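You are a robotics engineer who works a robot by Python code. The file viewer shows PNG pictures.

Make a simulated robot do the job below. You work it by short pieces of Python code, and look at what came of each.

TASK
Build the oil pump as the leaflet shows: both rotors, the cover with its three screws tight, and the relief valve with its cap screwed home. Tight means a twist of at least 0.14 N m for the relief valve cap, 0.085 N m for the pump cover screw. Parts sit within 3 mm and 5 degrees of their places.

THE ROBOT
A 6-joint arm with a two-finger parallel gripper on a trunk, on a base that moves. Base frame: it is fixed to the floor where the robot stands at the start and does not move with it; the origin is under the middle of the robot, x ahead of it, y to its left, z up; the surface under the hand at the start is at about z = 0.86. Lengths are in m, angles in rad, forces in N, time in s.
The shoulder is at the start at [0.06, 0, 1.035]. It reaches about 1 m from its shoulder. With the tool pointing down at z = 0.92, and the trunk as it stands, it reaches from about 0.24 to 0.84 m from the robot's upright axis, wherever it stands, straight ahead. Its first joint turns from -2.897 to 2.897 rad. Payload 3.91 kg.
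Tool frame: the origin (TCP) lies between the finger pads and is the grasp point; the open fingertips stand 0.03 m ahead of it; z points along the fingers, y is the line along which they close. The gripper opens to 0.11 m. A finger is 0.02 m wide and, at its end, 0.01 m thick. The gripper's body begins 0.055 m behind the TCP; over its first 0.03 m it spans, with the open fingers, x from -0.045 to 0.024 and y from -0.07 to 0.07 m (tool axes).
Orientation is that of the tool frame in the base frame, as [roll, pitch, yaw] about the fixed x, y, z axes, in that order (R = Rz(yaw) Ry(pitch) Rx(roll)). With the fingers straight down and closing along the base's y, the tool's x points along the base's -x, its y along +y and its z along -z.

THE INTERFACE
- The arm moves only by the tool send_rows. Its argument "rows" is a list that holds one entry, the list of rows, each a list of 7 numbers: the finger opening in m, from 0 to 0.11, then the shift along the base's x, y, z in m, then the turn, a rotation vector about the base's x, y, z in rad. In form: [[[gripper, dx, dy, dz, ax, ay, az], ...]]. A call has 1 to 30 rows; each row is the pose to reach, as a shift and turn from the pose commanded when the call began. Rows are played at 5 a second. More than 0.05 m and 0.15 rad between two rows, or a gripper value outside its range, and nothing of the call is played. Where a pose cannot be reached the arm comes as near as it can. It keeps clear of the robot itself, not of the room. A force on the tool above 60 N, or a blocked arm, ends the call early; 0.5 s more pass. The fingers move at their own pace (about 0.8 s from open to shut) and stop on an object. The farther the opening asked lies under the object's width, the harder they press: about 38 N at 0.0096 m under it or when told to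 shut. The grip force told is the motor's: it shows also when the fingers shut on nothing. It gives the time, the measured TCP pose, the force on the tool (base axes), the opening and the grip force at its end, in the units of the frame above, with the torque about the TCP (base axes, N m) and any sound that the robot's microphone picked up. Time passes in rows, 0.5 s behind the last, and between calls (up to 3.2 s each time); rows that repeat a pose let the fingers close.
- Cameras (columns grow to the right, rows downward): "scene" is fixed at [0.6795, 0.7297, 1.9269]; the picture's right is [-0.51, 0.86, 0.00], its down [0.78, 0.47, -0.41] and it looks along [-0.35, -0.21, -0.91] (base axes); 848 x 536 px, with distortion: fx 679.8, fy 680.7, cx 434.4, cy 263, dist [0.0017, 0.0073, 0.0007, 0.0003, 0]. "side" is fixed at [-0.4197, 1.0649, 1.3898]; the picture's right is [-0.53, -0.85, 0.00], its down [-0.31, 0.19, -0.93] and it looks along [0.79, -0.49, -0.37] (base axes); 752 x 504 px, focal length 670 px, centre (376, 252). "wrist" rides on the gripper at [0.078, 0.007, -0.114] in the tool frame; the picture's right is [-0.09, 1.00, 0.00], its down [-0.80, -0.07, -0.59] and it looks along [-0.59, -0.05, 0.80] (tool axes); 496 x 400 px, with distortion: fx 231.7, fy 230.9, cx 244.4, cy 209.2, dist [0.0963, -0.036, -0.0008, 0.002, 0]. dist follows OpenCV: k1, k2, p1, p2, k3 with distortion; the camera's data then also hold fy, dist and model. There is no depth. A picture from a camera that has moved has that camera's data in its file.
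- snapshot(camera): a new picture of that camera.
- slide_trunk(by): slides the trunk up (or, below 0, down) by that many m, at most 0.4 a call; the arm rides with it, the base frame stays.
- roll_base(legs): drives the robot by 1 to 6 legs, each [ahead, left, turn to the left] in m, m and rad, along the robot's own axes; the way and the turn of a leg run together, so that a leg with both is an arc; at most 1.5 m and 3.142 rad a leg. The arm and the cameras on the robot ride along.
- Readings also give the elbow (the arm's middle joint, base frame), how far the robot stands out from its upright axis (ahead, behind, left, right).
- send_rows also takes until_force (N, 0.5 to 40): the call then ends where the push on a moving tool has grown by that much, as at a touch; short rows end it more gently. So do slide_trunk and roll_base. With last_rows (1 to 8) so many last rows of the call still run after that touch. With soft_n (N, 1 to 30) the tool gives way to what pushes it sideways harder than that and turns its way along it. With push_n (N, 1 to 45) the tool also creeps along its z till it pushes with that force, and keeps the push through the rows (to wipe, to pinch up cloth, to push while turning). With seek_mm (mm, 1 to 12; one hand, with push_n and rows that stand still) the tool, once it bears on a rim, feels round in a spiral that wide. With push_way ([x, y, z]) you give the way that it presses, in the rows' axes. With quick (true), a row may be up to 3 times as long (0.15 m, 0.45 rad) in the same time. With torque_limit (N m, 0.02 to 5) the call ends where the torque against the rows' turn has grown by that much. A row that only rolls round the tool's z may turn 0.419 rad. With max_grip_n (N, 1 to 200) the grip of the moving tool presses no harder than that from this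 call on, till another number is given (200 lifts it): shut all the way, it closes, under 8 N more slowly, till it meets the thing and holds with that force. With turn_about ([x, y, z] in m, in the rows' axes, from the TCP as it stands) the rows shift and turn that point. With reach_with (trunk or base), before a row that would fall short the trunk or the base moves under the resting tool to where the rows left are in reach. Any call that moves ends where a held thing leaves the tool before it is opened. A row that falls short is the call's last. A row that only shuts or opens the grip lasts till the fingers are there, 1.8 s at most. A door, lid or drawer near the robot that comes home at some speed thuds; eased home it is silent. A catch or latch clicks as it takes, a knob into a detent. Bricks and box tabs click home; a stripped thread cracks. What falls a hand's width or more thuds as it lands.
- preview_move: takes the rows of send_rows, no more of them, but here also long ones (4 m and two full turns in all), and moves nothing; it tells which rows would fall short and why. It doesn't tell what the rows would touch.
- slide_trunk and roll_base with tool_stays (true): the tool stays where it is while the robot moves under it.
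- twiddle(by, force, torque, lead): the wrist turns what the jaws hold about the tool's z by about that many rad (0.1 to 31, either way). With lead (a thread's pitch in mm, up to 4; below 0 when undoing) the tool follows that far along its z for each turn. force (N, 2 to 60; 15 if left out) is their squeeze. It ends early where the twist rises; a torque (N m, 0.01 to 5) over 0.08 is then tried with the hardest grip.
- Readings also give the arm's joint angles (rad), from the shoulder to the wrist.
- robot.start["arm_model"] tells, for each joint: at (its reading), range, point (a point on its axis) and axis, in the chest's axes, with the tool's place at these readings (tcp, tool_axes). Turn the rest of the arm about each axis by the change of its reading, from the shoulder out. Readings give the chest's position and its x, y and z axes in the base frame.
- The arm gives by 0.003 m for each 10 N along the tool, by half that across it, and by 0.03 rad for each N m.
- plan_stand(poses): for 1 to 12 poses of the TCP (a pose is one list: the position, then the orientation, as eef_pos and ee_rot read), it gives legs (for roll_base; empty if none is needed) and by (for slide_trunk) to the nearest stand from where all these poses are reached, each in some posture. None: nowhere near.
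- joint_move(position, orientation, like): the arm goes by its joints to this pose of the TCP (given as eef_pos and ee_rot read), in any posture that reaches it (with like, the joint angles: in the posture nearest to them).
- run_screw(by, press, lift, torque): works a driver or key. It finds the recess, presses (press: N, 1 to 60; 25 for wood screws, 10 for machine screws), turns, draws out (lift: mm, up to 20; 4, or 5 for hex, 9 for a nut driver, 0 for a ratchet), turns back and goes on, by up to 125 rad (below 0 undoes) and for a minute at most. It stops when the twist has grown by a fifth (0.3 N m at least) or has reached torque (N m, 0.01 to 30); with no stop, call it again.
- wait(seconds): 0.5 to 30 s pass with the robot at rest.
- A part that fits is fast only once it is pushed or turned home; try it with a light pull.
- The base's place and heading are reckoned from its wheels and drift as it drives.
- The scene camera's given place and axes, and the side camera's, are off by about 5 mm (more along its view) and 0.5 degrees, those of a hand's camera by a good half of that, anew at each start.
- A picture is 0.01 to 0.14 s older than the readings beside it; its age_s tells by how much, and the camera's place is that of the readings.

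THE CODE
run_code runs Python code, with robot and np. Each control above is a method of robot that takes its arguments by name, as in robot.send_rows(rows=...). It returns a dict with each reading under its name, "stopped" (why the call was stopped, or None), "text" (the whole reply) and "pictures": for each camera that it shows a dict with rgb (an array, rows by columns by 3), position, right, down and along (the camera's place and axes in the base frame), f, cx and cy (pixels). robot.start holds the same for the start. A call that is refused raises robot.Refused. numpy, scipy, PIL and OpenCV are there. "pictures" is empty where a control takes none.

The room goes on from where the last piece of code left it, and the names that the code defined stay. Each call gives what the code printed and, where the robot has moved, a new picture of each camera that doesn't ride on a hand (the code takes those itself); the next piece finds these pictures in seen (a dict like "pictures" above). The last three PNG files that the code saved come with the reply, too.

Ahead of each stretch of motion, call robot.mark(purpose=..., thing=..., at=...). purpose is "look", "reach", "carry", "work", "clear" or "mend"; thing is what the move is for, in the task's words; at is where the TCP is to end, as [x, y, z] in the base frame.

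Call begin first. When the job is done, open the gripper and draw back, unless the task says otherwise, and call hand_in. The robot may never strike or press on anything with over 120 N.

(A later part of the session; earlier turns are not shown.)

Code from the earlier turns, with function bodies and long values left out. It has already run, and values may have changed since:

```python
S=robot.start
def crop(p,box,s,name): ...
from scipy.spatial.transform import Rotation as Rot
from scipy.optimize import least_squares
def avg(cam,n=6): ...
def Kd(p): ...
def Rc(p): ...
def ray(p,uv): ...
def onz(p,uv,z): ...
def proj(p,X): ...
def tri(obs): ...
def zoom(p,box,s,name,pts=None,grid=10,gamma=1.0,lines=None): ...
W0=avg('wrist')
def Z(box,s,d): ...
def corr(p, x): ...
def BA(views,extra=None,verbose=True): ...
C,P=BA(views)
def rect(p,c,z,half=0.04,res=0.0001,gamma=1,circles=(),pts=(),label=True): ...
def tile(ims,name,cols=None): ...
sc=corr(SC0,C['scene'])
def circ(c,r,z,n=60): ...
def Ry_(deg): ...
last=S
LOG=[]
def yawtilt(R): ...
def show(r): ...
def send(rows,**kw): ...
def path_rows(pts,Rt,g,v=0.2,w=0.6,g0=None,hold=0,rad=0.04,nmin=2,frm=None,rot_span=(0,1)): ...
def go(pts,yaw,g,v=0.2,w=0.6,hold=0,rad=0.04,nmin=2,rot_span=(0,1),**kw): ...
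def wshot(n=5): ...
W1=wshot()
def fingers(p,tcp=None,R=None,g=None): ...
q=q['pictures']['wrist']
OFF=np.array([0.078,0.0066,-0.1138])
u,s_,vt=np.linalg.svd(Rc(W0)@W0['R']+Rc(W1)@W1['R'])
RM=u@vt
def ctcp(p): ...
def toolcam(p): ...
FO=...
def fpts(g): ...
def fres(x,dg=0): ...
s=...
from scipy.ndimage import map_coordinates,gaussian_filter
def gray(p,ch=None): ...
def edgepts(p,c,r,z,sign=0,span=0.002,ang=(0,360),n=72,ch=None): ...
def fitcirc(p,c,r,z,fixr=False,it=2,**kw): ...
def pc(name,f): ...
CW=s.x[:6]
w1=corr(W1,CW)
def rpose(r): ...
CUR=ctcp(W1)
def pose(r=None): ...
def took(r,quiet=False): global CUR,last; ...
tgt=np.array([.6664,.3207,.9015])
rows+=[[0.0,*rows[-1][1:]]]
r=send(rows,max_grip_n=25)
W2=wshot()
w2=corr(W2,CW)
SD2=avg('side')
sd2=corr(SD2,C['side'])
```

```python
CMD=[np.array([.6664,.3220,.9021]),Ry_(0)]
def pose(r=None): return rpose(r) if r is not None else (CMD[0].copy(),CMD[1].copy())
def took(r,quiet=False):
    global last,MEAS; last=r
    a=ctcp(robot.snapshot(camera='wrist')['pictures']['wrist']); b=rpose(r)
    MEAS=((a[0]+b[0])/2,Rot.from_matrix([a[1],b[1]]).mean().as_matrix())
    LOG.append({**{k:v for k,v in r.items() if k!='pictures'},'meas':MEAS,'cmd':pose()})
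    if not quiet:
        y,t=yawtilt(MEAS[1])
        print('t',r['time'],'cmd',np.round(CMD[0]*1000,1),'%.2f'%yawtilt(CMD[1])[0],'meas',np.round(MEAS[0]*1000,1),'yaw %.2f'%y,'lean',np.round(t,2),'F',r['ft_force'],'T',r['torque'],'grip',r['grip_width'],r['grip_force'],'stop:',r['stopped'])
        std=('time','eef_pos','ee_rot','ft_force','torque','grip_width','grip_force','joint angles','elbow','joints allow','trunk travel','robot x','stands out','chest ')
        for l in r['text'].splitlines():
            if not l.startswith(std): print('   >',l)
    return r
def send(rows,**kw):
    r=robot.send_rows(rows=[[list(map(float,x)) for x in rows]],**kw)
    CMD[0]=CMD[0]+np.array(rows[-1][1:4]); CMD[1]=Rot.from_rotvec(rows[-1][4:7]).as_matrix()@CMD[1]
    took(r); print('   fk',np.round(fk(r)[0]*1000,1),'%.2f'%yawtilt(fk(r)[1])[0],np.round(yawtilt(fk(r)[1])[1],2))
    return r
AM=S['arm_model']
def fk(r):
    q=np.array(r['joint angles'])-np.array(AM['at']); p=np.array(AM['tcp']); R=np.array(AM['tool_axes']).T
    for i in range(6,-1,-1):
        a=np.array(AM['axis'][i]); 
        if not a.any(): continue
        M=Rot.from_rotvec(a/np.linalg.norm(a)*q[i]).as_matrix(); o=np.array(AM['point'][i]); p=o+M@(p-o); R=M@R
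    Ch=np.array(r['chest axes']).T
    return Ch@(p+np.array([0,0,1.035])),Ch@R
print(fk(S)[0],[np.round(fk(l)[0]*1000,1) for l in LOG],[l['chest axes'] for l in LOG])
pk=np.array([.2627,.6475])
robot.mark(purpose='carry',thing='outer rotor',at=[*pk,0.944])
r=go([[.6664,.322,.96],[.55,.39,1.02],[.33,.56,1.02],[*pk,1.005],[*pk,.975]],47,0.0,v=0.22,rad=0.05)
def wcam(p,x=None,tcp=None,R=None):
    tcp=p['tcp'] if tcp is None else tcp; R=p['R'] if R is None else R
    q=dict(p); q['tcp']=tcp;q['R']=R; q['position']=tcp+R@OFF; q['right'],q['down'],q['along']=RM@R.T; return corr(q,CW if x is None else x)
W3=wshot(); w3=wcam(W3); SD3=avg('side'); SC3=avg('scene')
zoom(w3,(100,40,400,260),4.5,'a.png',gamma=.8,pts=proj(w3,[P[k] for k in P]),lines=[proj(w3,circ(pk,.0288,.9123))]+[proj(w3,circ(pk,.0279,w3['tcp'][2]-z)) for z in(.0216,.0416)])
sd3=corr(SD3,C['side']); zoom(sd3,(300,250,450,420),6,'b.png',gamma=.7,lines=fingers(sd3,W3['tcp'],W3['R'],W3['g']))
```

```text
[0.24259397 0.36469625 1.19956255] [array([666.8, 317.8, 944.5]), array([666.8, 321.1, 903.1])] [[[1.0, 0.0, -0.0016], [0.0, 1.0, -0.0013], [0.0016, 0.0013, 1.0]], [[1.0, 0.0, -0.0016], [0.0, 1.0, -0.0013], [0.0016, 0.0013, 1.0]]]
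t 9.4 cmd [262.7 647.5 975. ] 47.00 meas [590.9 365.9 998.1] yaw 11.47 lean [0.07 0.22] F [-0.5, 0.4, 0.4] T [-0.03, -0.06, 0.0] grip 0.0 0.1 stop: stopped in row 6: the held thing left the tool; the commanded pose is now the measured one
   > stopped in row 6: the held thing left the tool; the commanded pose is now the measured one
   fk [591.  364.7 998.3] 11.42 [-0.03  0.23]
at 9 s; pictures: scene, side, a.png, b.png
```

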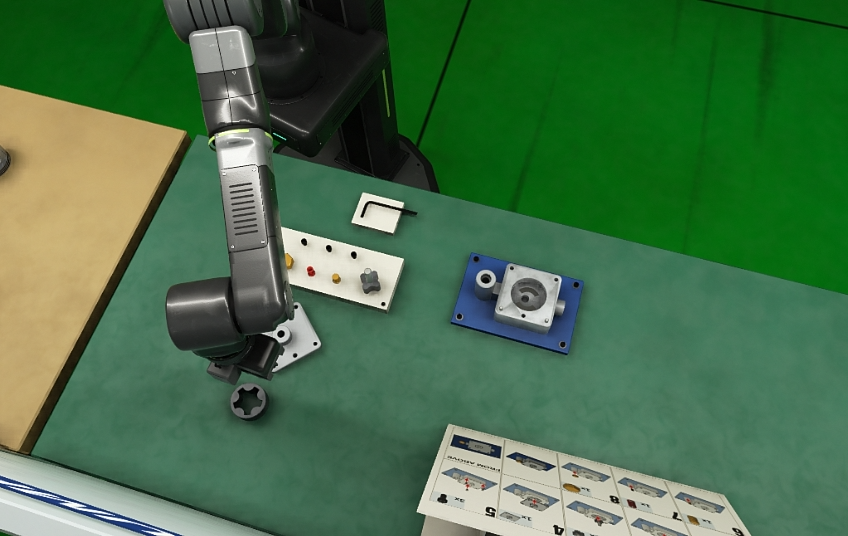

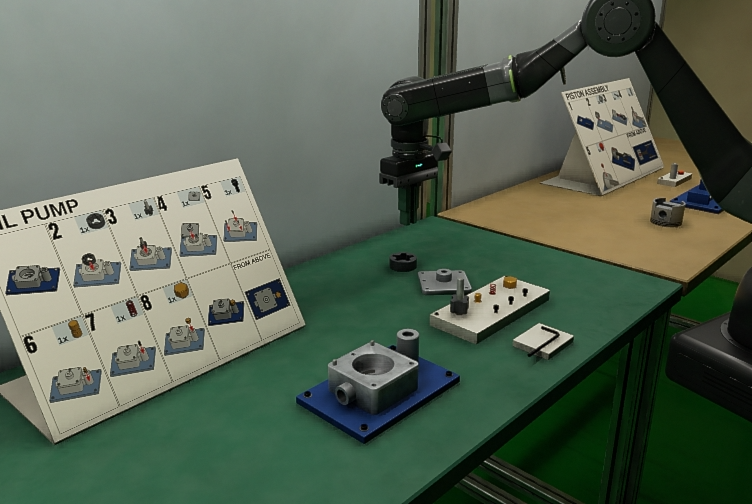

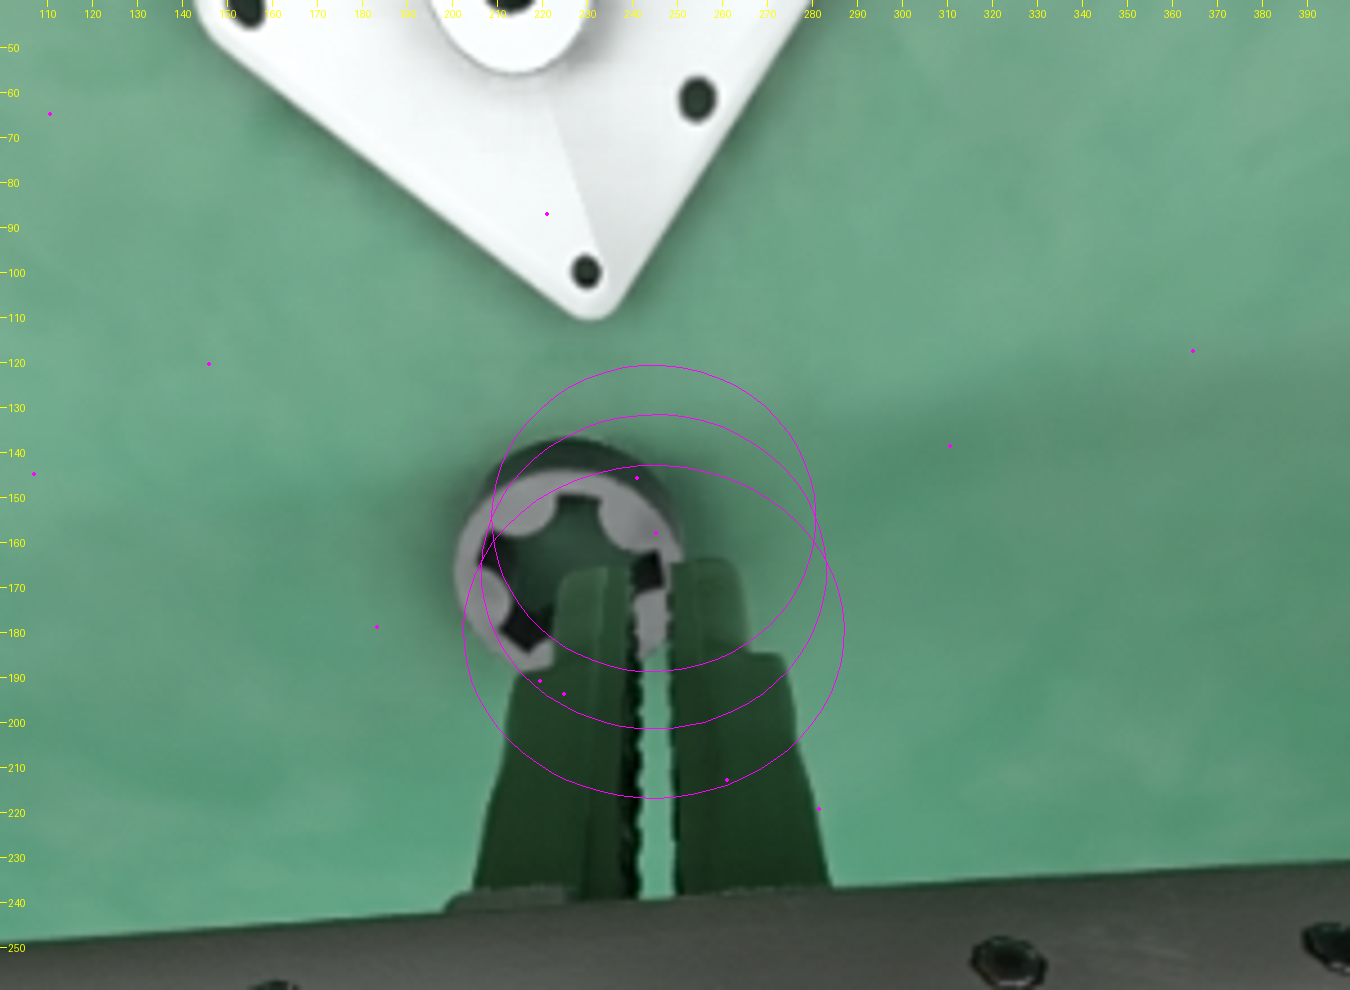

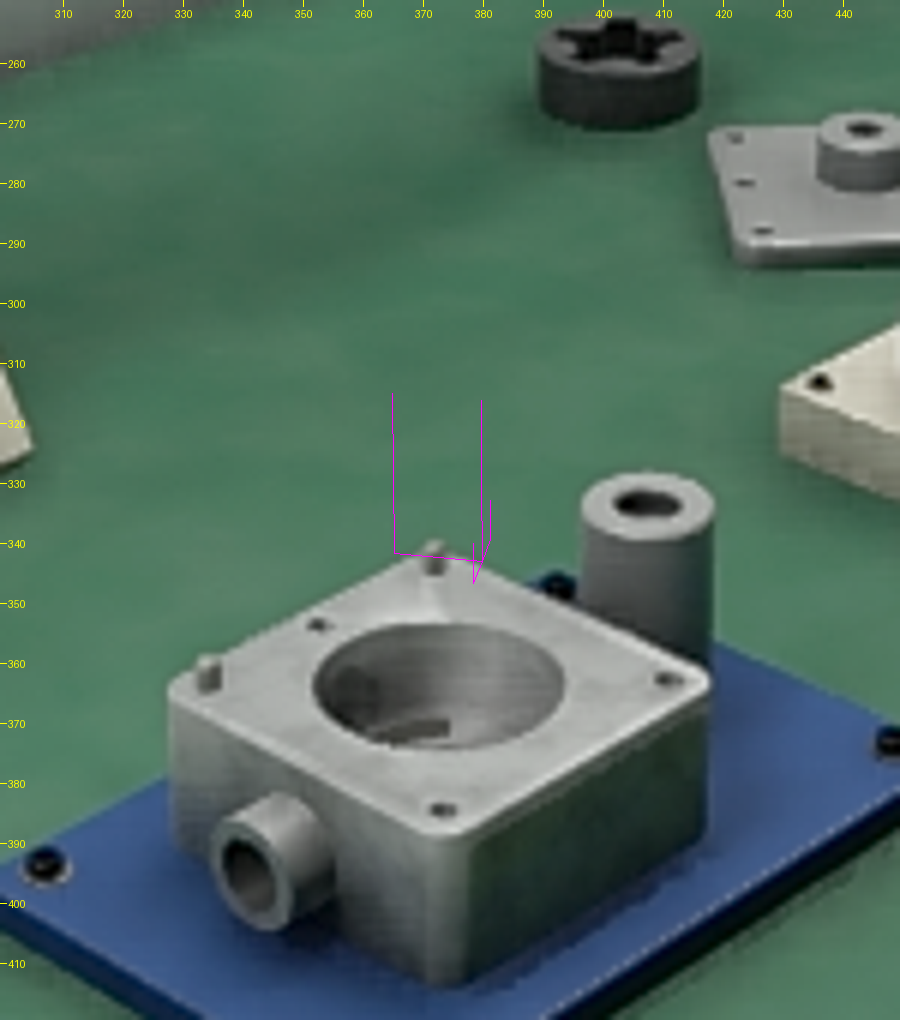

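```python
print(r['text'])
def resync():
    f=fk(last); CMD[0]=(f[0]*2+MEAS[0])/3; CMD[1]=Rot.from_matrix([f[1],MEAS[1]]).mean().as_matrix()
resync()
W3=wshot(); w3=wcam(W3); SD3=avg('side'); SC3=avg('scene'); sc3=corr(SC3,C['scene']); sd3=corr(SD3,C['side'])
c0=onz(sc3,(247,401),.8807)
f=fitcirc(sc3,c0,.0278,.8807,sign=-1,ch=[.5,0,.5],it=3); pc('scene',f)
tile([rect(sc3,f[0],.8807,.035,circles=[(*f[0][:2],.0278)],gamma=.7),rect(w3,f[0],.8807,.035,circles=[(*f[0][:2],.0278)],gamma=.7)],'a.png')
zoom(w3,(120,0,330,250),5,'b.png',gamma=.6,pts=proj(w3,[P[k] for k in P]))
zoom(w2,(170,120,320,250),9,'c.png',gamma=.45)
```

```text
time: 9.4
eef_pos: [0.5914, 0.3662, 0.998]
ee_rot: [3.138, 0.001, -2.94]
ft_force: [-0.5, 0.4, 0.4]
torque: [-0.03, -0.06, 0.0]
grip_width: 0.0
grip_force: 0.1
joint angles: [-0.703, 0.892, 0.0, 0.935, 0.003, 1.311, 0.503]
elbow: [0.2898, 0.198, 1.3437]
joints allow a turn about the tool's z of: [2.443, -3.491]
trunk travel left (down, up): [-0.45, 0.09]
robot x, y, heading: [-0.0016, 0.0045, 0.003]
stands out: [0.641, 0.28, 0.467, 0.28]
chest position: [0.0008, 0.0012, 1.0353]
chest axes: [[1.0, 0.0, -0.0013], [0.0, 1.0, -0.0014], [0.0013, 0.0014, 1.0]]
stopped in row 6: the held thing left the tool; the commanded pose is now the measured one
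scene [629.63 349.81 880.7 ] r 27.39 res 0.18 72
at 9 s; pictures: a.png, b.png, c.png
```

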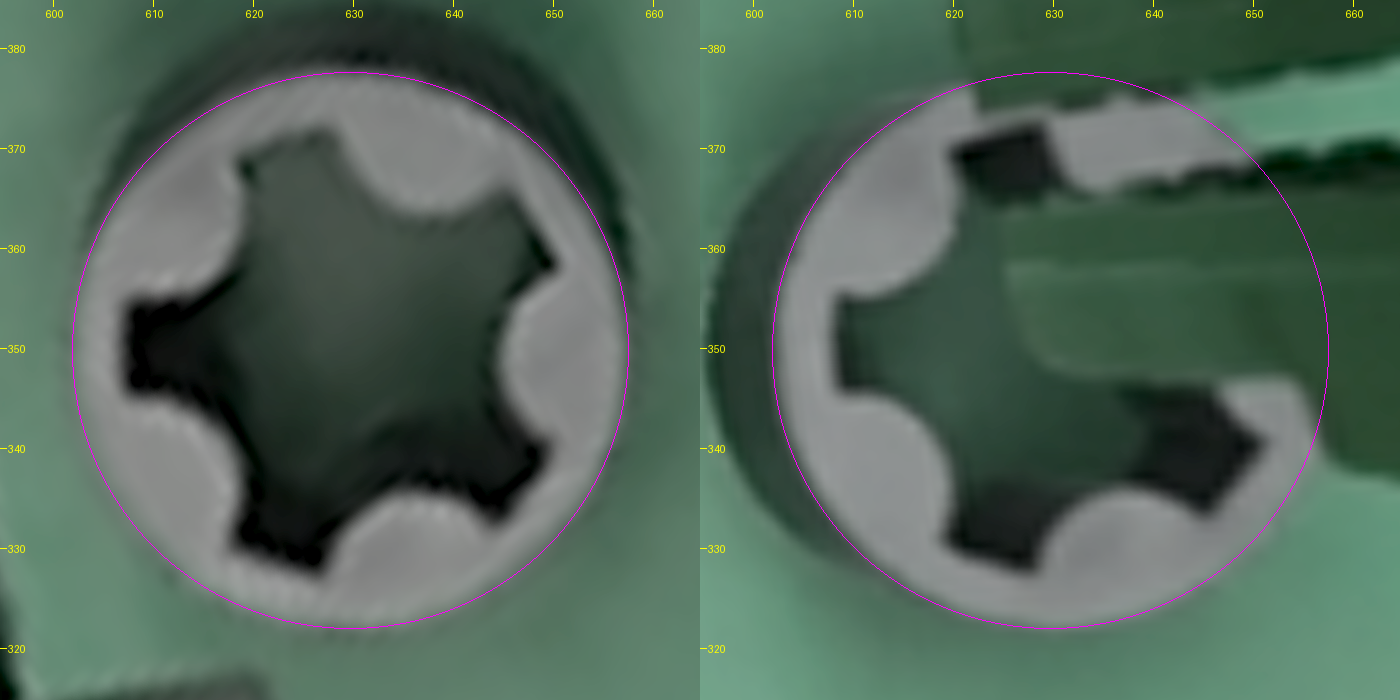

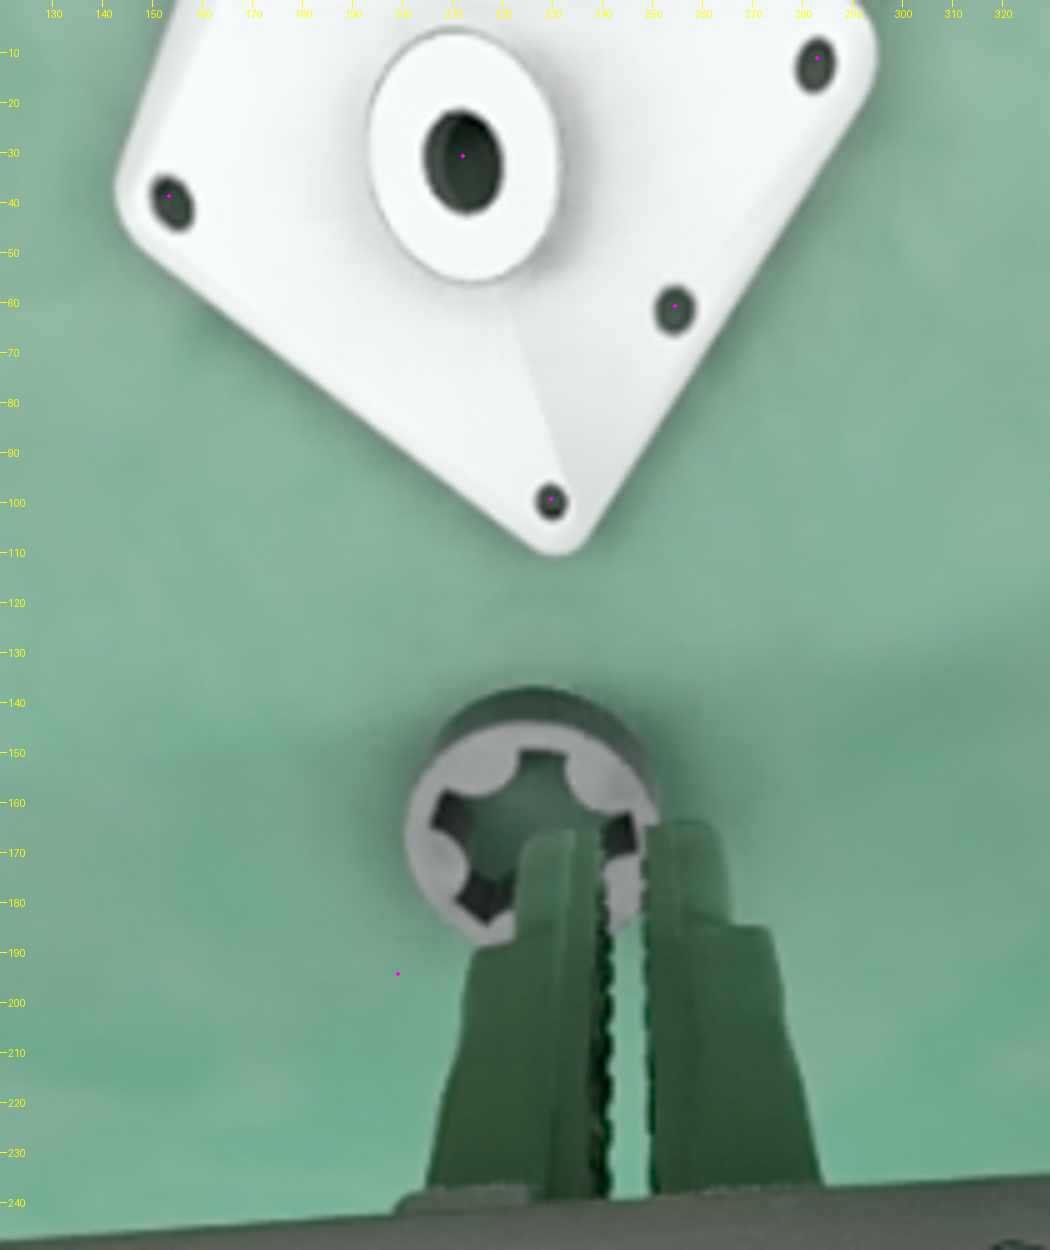

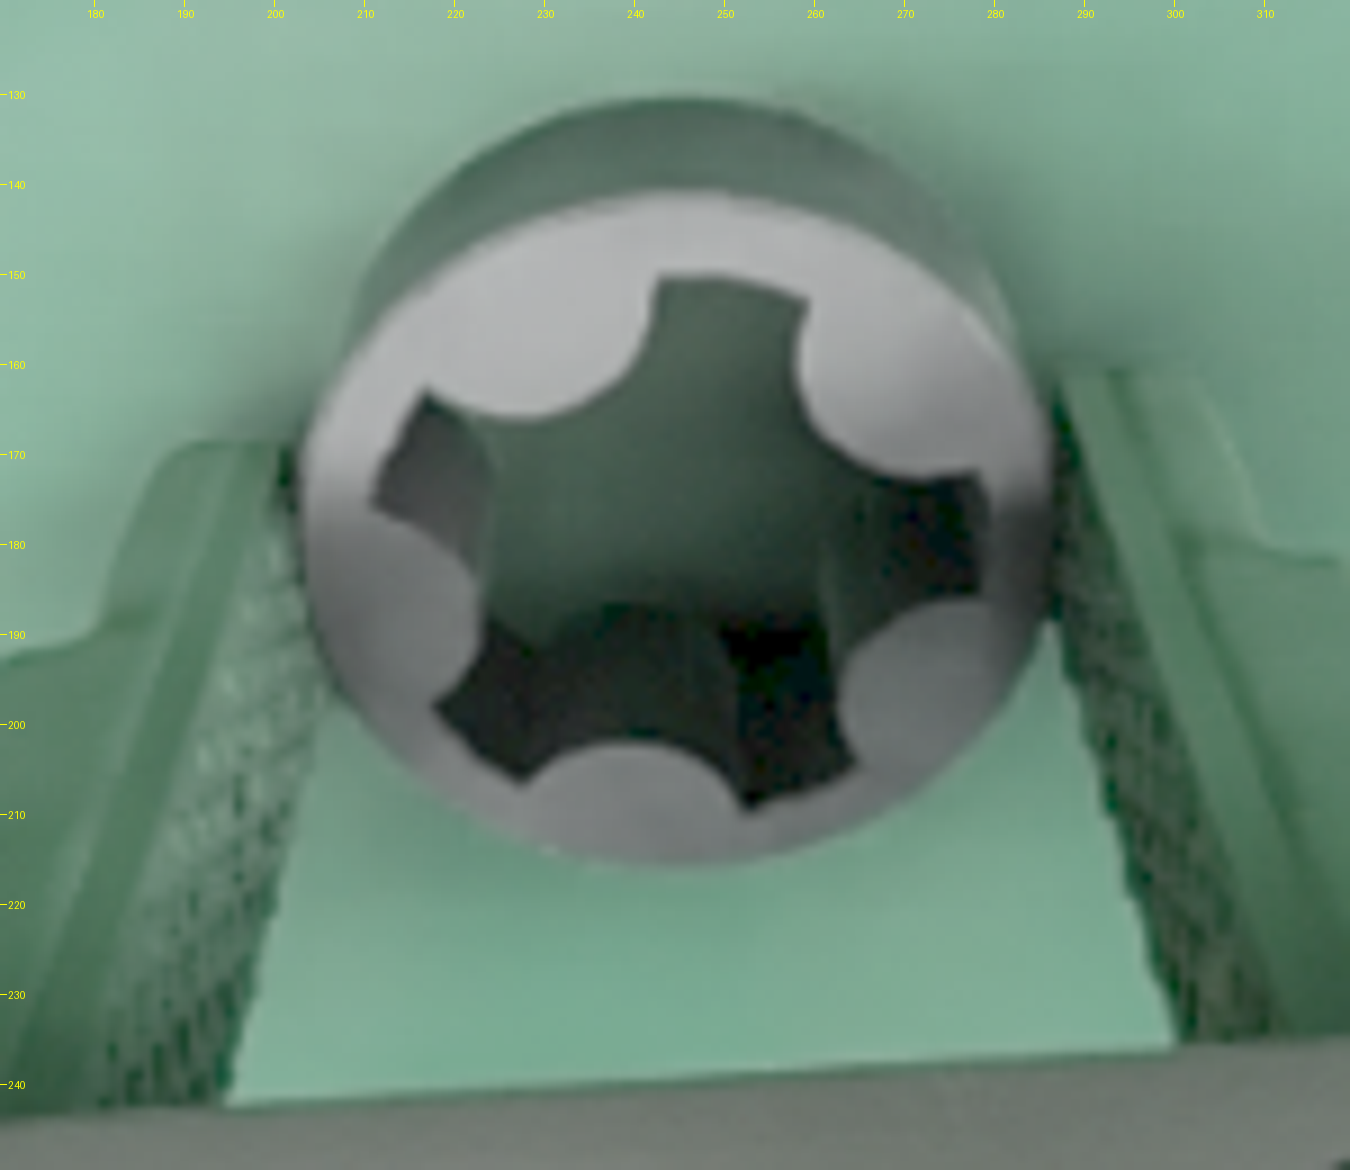

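```python
def send(rows,**kw):
    r=robot.send_rows(rows=[[list(map(float,x)) for x in rows]],**kw)
    CMD[0]=CMD[0]+np.array(rows[-1][1:4]); CMD[1]=Rot.from_rotvec(rows[-1][4:7]).as_matrix()@CMD[1]
    took(r); f=fk(r); print('   fk',np.round(f[0]*1000,1),'%.2f'%yawtilt(f[1])[0],np.round(yawtilt(f[1])[1],2))
    if r['stopped'] or 'push_n' in kw or 'soft_n' in kw: resync(); print('   resync',np.round(CMD[0]*1000,1))
    return r
tgt=np.array([.6298,.3500,.8965])
robot.mark(purpose='mend',thing='outer rotor',at=list(tgt))
rows=path_rows([[tgt[0],tgt[1],.955],tgt],Ry_(11.4),0.072,v=0.09,rad=.025)
rows+=[rows[-1]]+[[0.0,*rows[-1][1:]]]
r=send(rows,max_grip_n=200)
W4=wshot(); w4=wcam(W4)
r=go(tgt+[0,0,.015],11.4,0.0,v=0.04,hold=3)
W5=wshot(); w5=wcam(W5)
tile([zoom(w,(170,115,320,245),5,None,gamma=.55,lines=fingers(w)+[proj(w,circ(w['tcp'],.0278,w['tcp'][2]-z)) for z in(.016,.036)]) for w in (w4,w5)],'a.png')
SD5=avg('side'); sd5=corr(SD5,C['side']); zoom(sd5,(365,190,450,285),10,'b.png',gamma=.6)
```

```text
t 13.0 cmd [629.8 350.  896.5] 11.40 meas [629.4 350.6 894.8] yaw 11.43 lean [0.26 0.08] F [-0.6, -0.1, -0.6] T [-0.01, 0.01, 0.02] grip 0.0549 38.0 stop: None
   > mean force: [-0.02, -0.1, 0.02]
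   fk [629.9 349.9 895.7] 11.46 [0.16 0.16]
t 14.2 cmd [629.8 350.  911.5] 11.40 meas [629.7 351.3 910.9] yaw 11.40 lean [0.31 0.11] F [0.2, 0.6, -1.5] T [0.04, 0.02, -0.01] grip 0.0549 38.1 stop: None
   > mean force: [-0.24, 0.12, -1.92]
   fk [629.5 349.7 911.2] 11.46 [0.21 0.2 ]
at 14 s; pictures: scene, side, a.png, b.png
```

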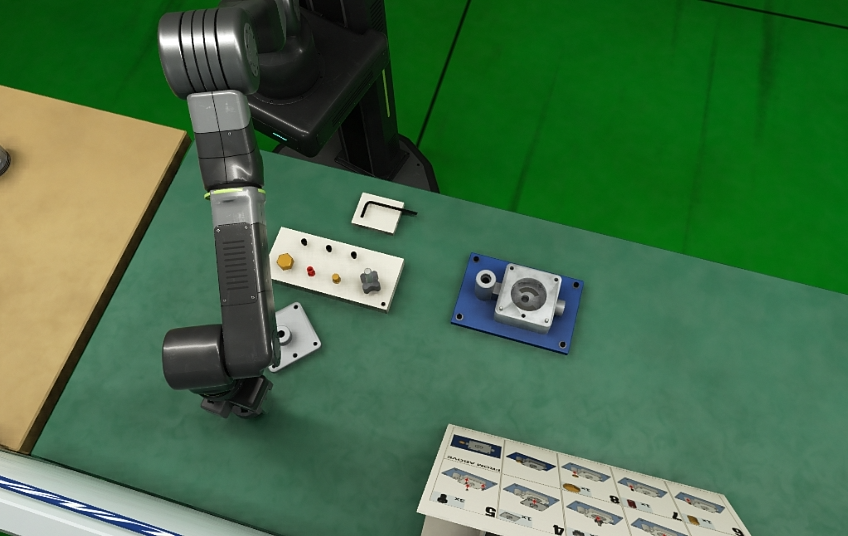

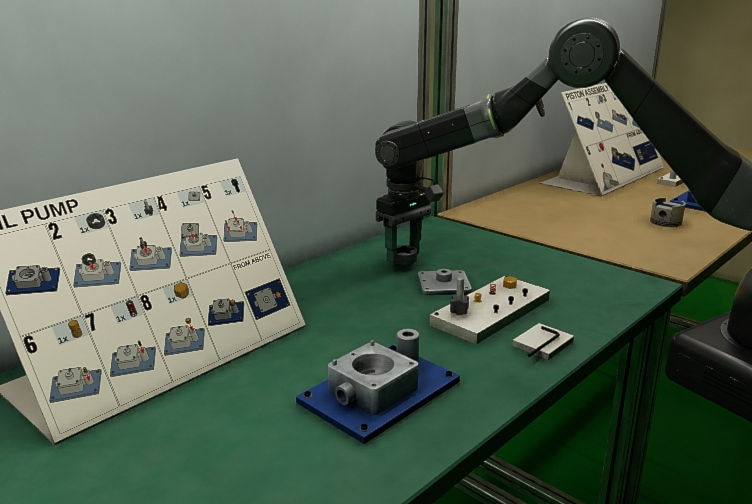

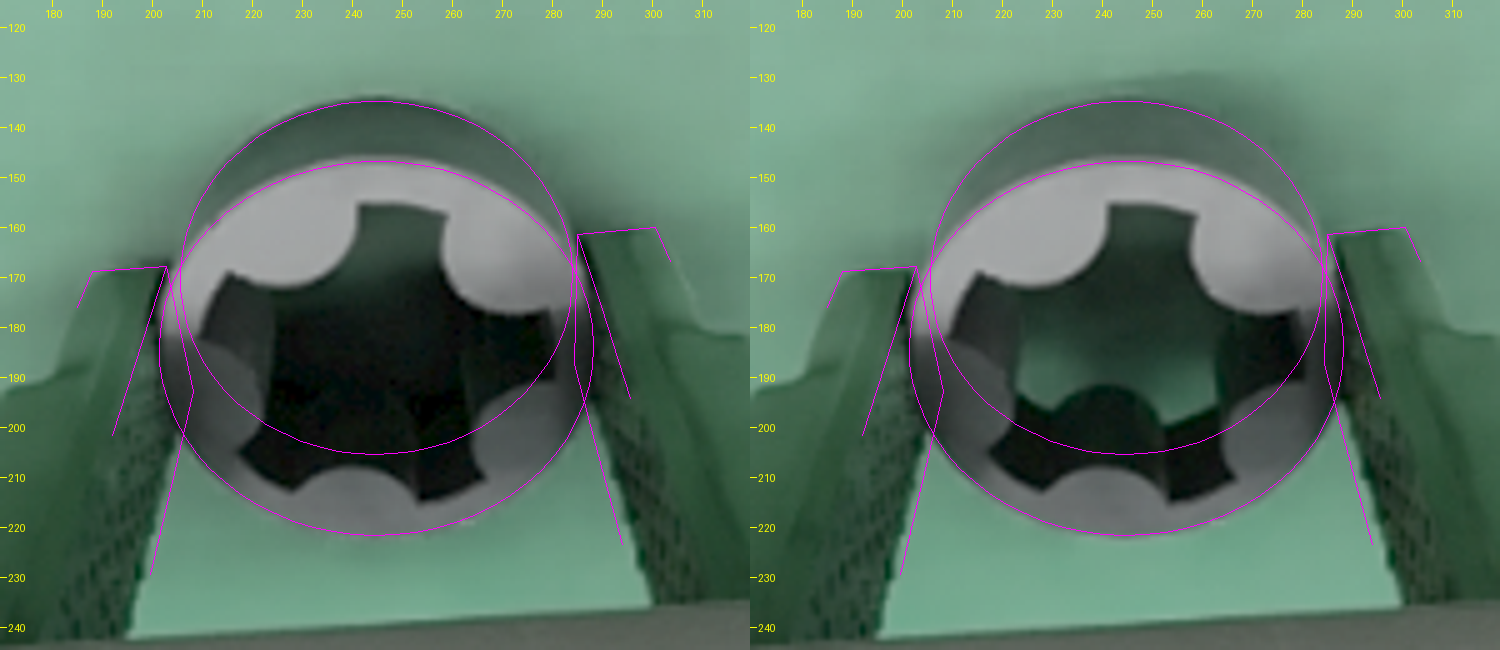

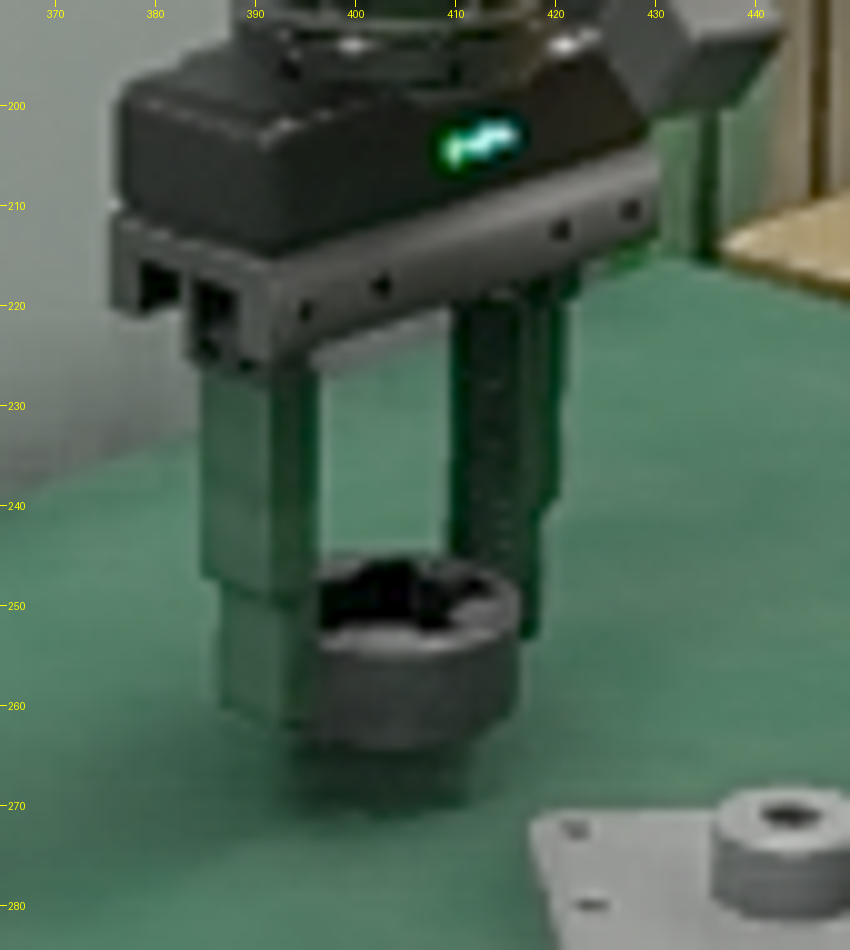

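```python
robot.mark(purpose='carry',thing='outer rotor',at=[*pk,0.944])
r=go([[.62,.375,.95],[.53,.47,.975],[.38,.58,.985],[*pk,.985],[*pk,.964]],44.5,0.0,v=0.14,rad=0.05)
W6=wshot(); w6=wcam(W6); SD6=avg('side'); SC6=avg('scene')
zoom(w6,(100,40,400,260),4.5,'a.png',gamma=.8,pts=proj(w6,[P[k] for k in P]),lines=[proj(w6,circ(pk,.0288,.9123))]+[proj(w6,circ(pk,.0279,w6['tcp'][2]-z)) for z in(.016,.036)])
sd6=corr(SD6,C['side']); zoom(sd6,(300,250,450,420),6,'b.png',gamma=.7,lines=fingers(sd6,W6['tcp'],W6['R'],W6['g']))
```

```text
t 20.2 cmd [262.7 647.5 964. ] 44.50 meas [263.3 648.1 964. ] yaw 44.31 lean [-0.04  0.01] F [-0.2, 1.1, -1.8] T [0.03, -0.02, 0.01] grip 0.0549 38.2 stop: None
   fk [264.  647.7 964.7] 44.38 [-0.08  0.13]
at 20 s; pictures: scene, side, a.png, b.png
```

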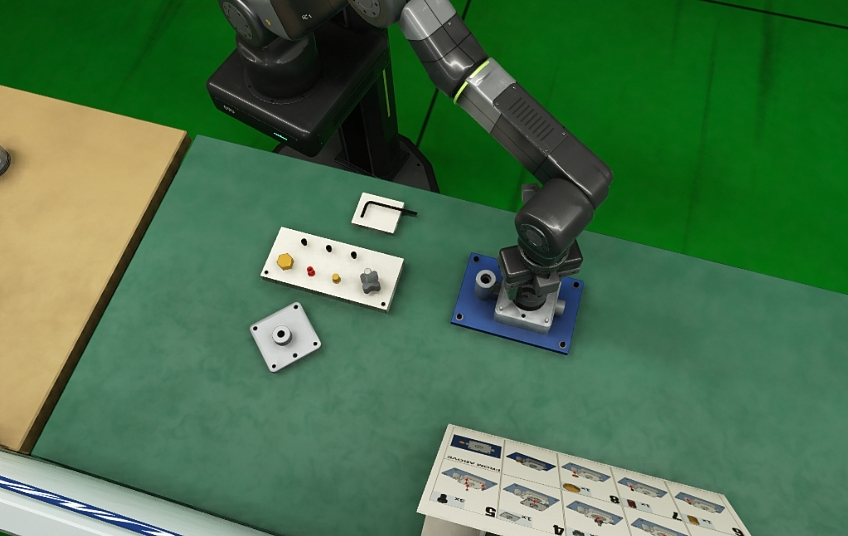

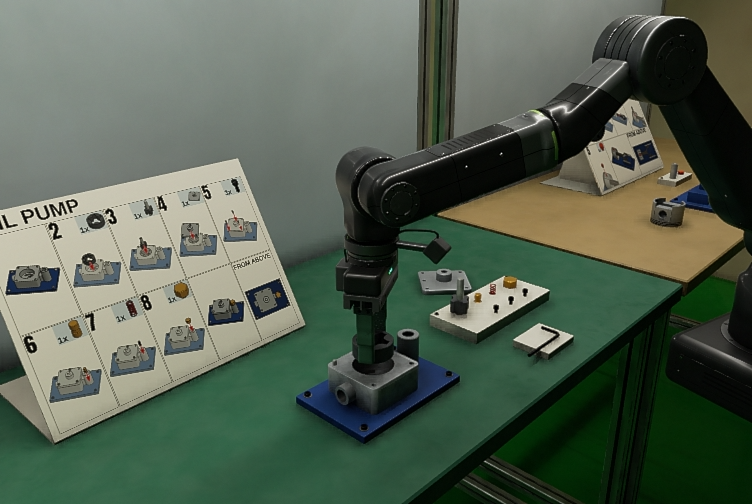

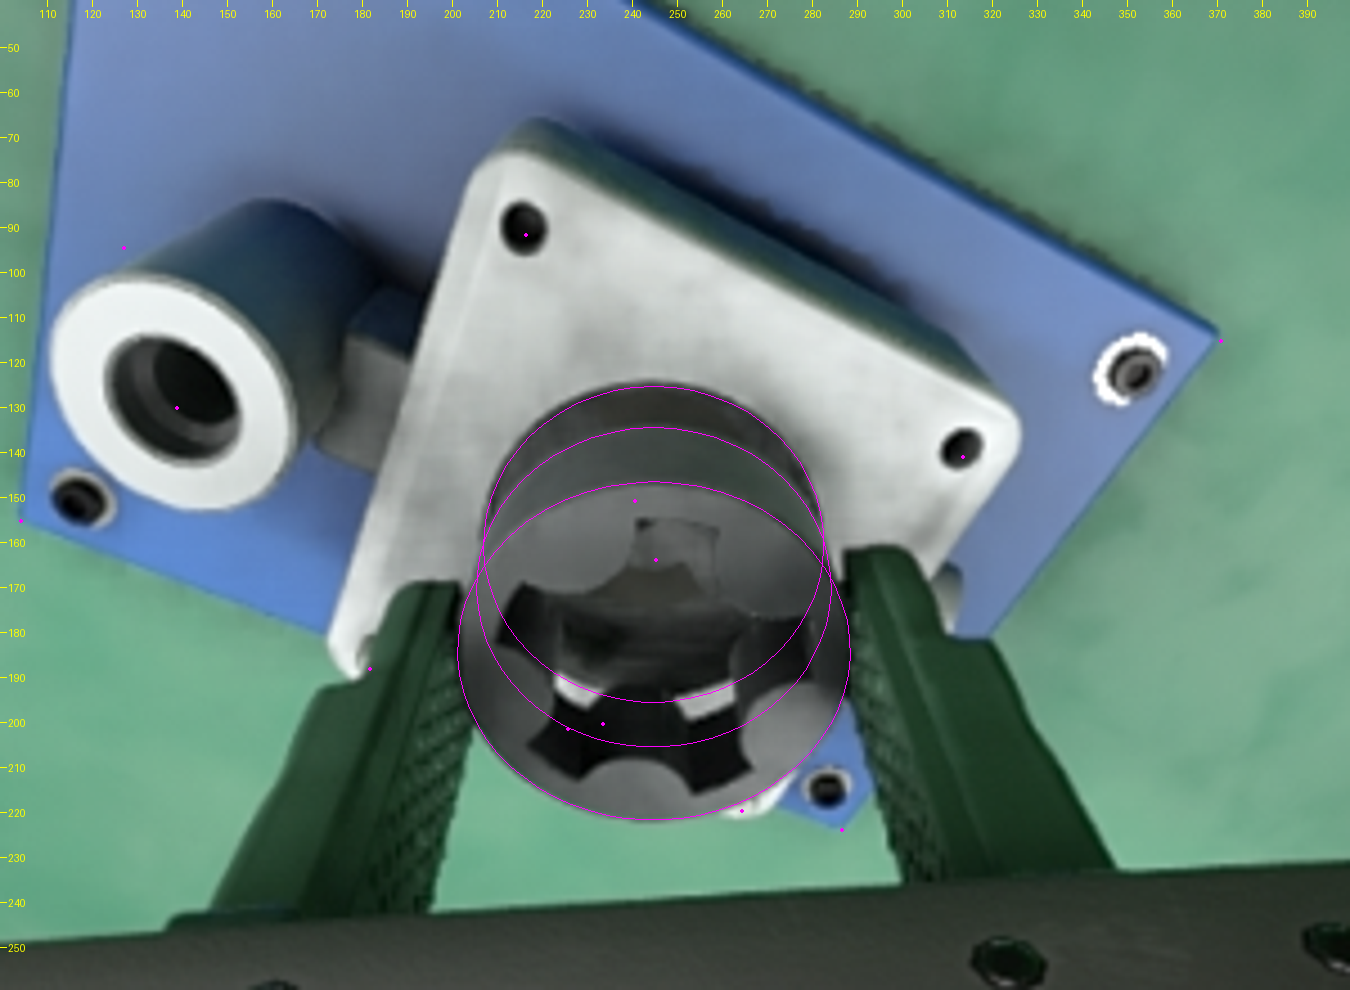

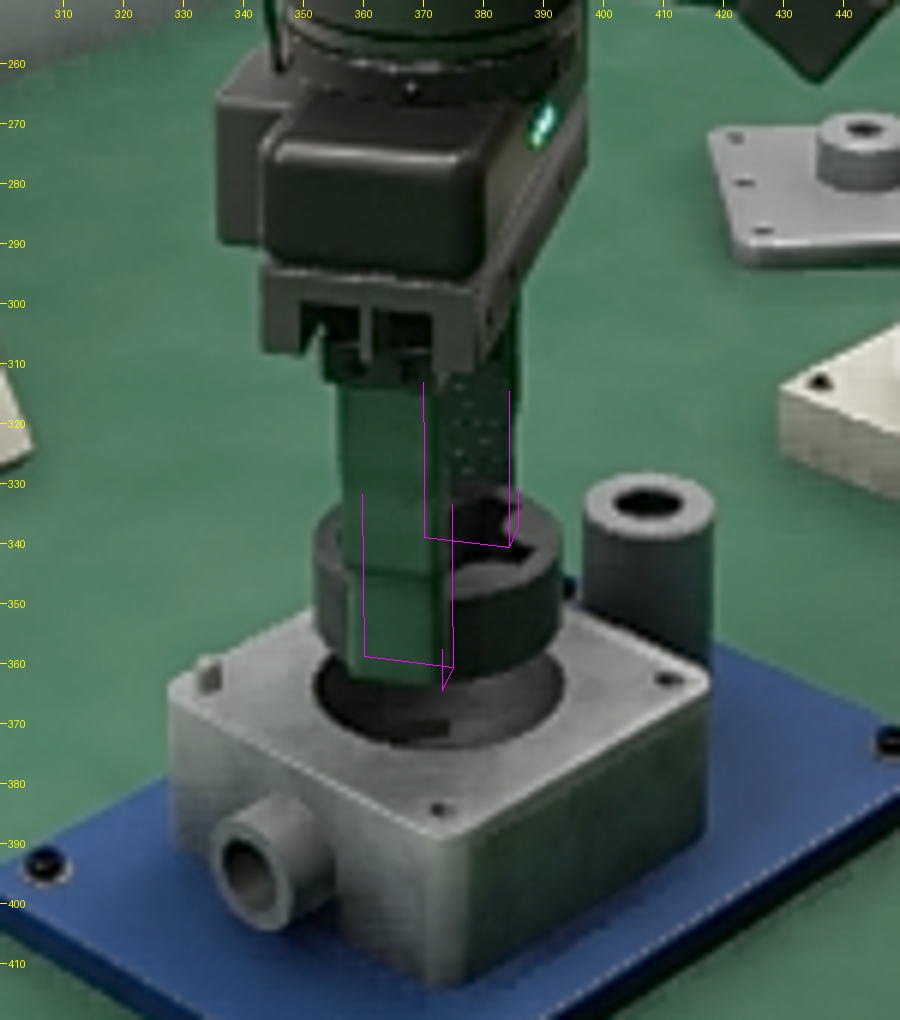

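```python
def blob(p,uv,rad=8,dark=True):
    G=gray(p); u0,v0=uv
    for _ in range(3):
        U,V=np.meshgrid(np.arange(int(round(u0))-rad,int(round(u0))+rad+1),np.arange(int(round(v0))-rad,int(round(v0))+rad+1))
        I=G[V,U]*(1 if dark else -1); m=(U-u0)**2+(V-v0)**2<=rad**2
        hi=np.median(I[m&((U-u0)**2+(V-v0)**2>(rad-1.2)**2)]); lo=np.percentile(I[m],10)
        w=np.clip((hi-I)/(hi-lo)*2.5-.6,0,1)*m; u0,v0=(U*w).sum()/w.sum(),(V*w).sum()/w.sum()
    return np.array([u0,v0])
FK6=fk(last); W6['fk']=FK6
fA=fitcirc(w6,P['hA'],.003,.9123,sign=1,it=3);fB=fitcirc(w6,P['hB'],.003,.9123,sign=1,it=3)
fT=fitcirc(w6,P['tower'],.0085,.930,sign=1,it=3);fT2=fitcirc(w6,P['tower'],.0155,.930,sign=-1,it=3)
fP=fitcirc(w6,pk,.0288,.9123,sign=1,ang=(150,300),it=3)
for n,f in zip('A B T T2 pocket'.split(),(fA,fB,fT,fT2,fP)): pc(n,f)
print('AB',np.linalg.norm(fA[0]-fB[0]),np.degrees(np.arctan2(*(fB[0]-fA[0])[[1,0]])))
print((fA[0]-P['hA'])*1e3,(fB[0]-P['hB'])*1e3,(fT[0]-P['tower'])*1e3)
for z in (.015,.016):
    pc('rotor in hand w5',fitcirc(w5,w5['tcp'],.0279,w5['tcp'][2]-z,sign=1,ch=[-.5,1,-.5],it=3))
print(w5['tcp'])
tile([rect(w6,pk,.9123,.035,circles=[(*fP[0][:2],fP[1]),(*pk,.0279)],gamma=.6),rect(w6,pk,.964-.0355,.035,circles=[(*pk,.0279)],gamma=.6)],'a.png')
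tile([rect(w5,w5['tcp'],w5['tcp'][2]-.0155,.035,circles=[(*w5['tcp'][:2],.0279),(*w5['tcp'][:2],.015),(*w5['tcp'][:2],.022)],gamma=.6),rect(w6,pk,.964-.0155,.035,circles=[(*pk,.0279),(*pk,.015),(*pk,.022)],gamma=.6)],'b.png')
```

```text
A [235.94 601.65 912.3 ] r 3.29 res 0.04 72
B [217.28 672.86 912.3 ] r 3.23 res 0.00 72
T [280.53 577.12 930.  ] r 8.78 res 0.05 72
T2 [280.56 577.08 930.  ] r 15.13 res 0.06 72
pocket [262.29 646.63 912.3 ] r 28.80 res 0.05 72
AB 0.07361096869869904 104.6831778004698
[-0.30907973 -0.6291735  -0.06567354] [-0.72225679 -1.17327262 -0.12615148] [-0.36427419 -0.65000934  0.13435904]
rotor in hand w5 [629.17 349.96 896.5 ] r 28.06 res 0.15 68
rotor in hand w5 [629.77 350.03 895.5 ] r 28.28 res 0.15 68
[0.6298 0.35   0.9115]
at 20 s; pictures: a.png, b.png
```

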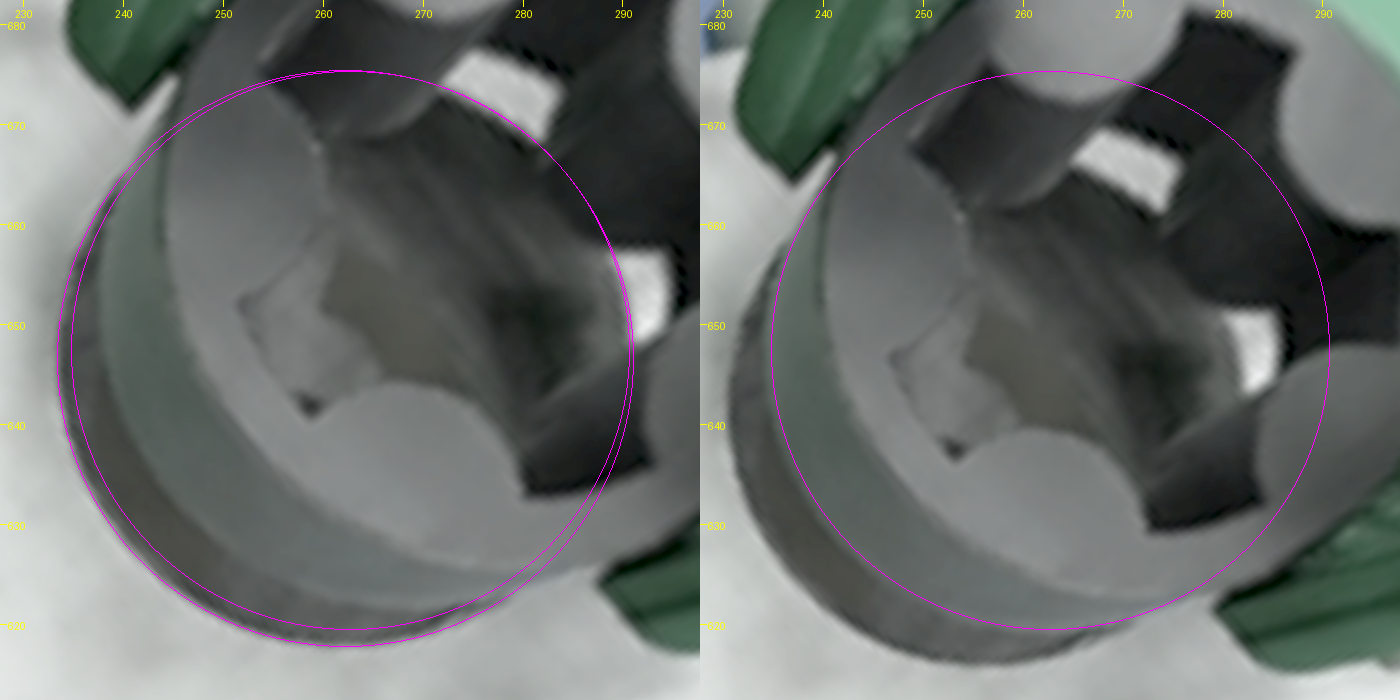

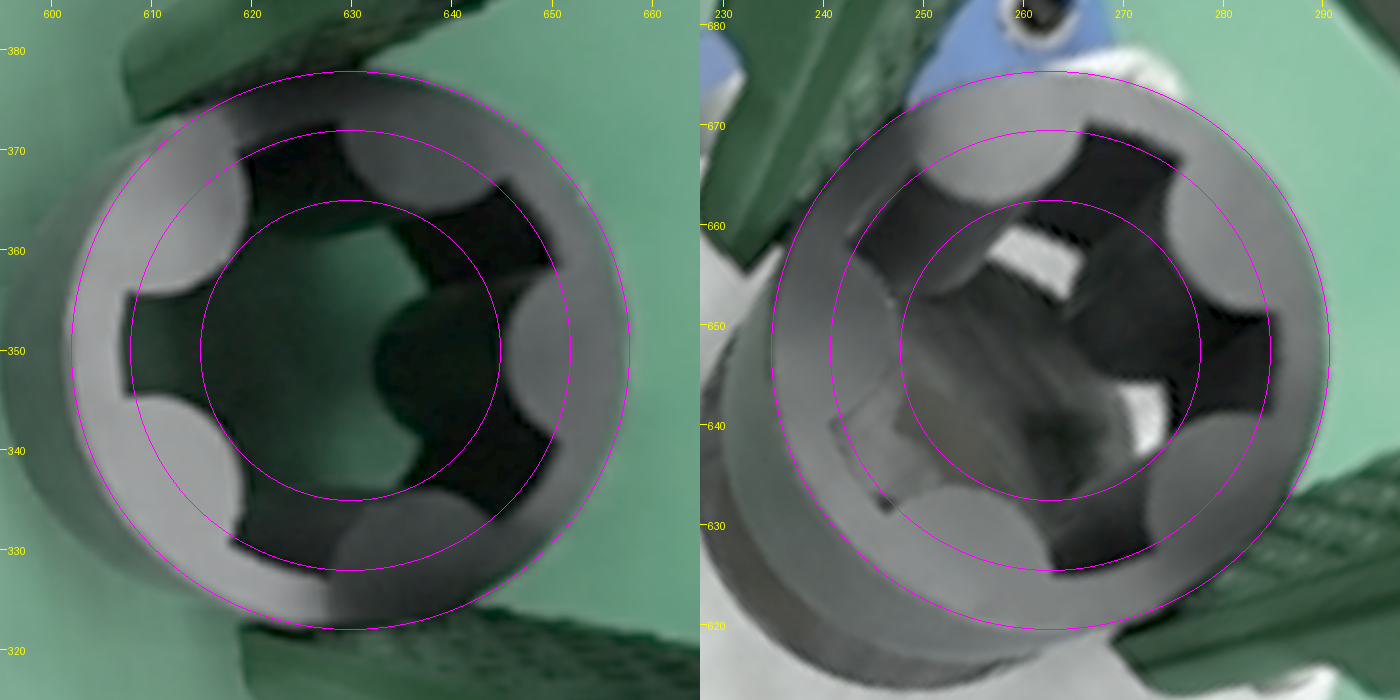

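```python
t=np.array([.2626,.6469])
r=go([[*t,.953],[*t,.9425]],44.5,0.0,v=0.02,rad=.004,until_force=5)
W7=wshot(); w7=wcam(W7); W7['fk']=fk(last); SD7=avg('side')
zoom(w7,(100,70,350,250),5,'a.png',gamma=.7)
sd7=corr(SD7,C['side']); zoom(sd7,(320,310,430,400),9,'b.png',gamma=.7)
```

```text
t 22.1 cmd [262.6 646.9 942.5] 44.50 meas [263.4 647.8 942.4] yaw 44.31 lean [-0.01  0.07] F [0.9, 0.9, -1.3] T [0.0, -0.02, -0.01] grip 0.0549 37.8 stop: None
   fk [263.8 646.9 943.8] 44.37 [-0.08  0.12]
at 22 s; pictures: scene, side, a.png, b.png
```

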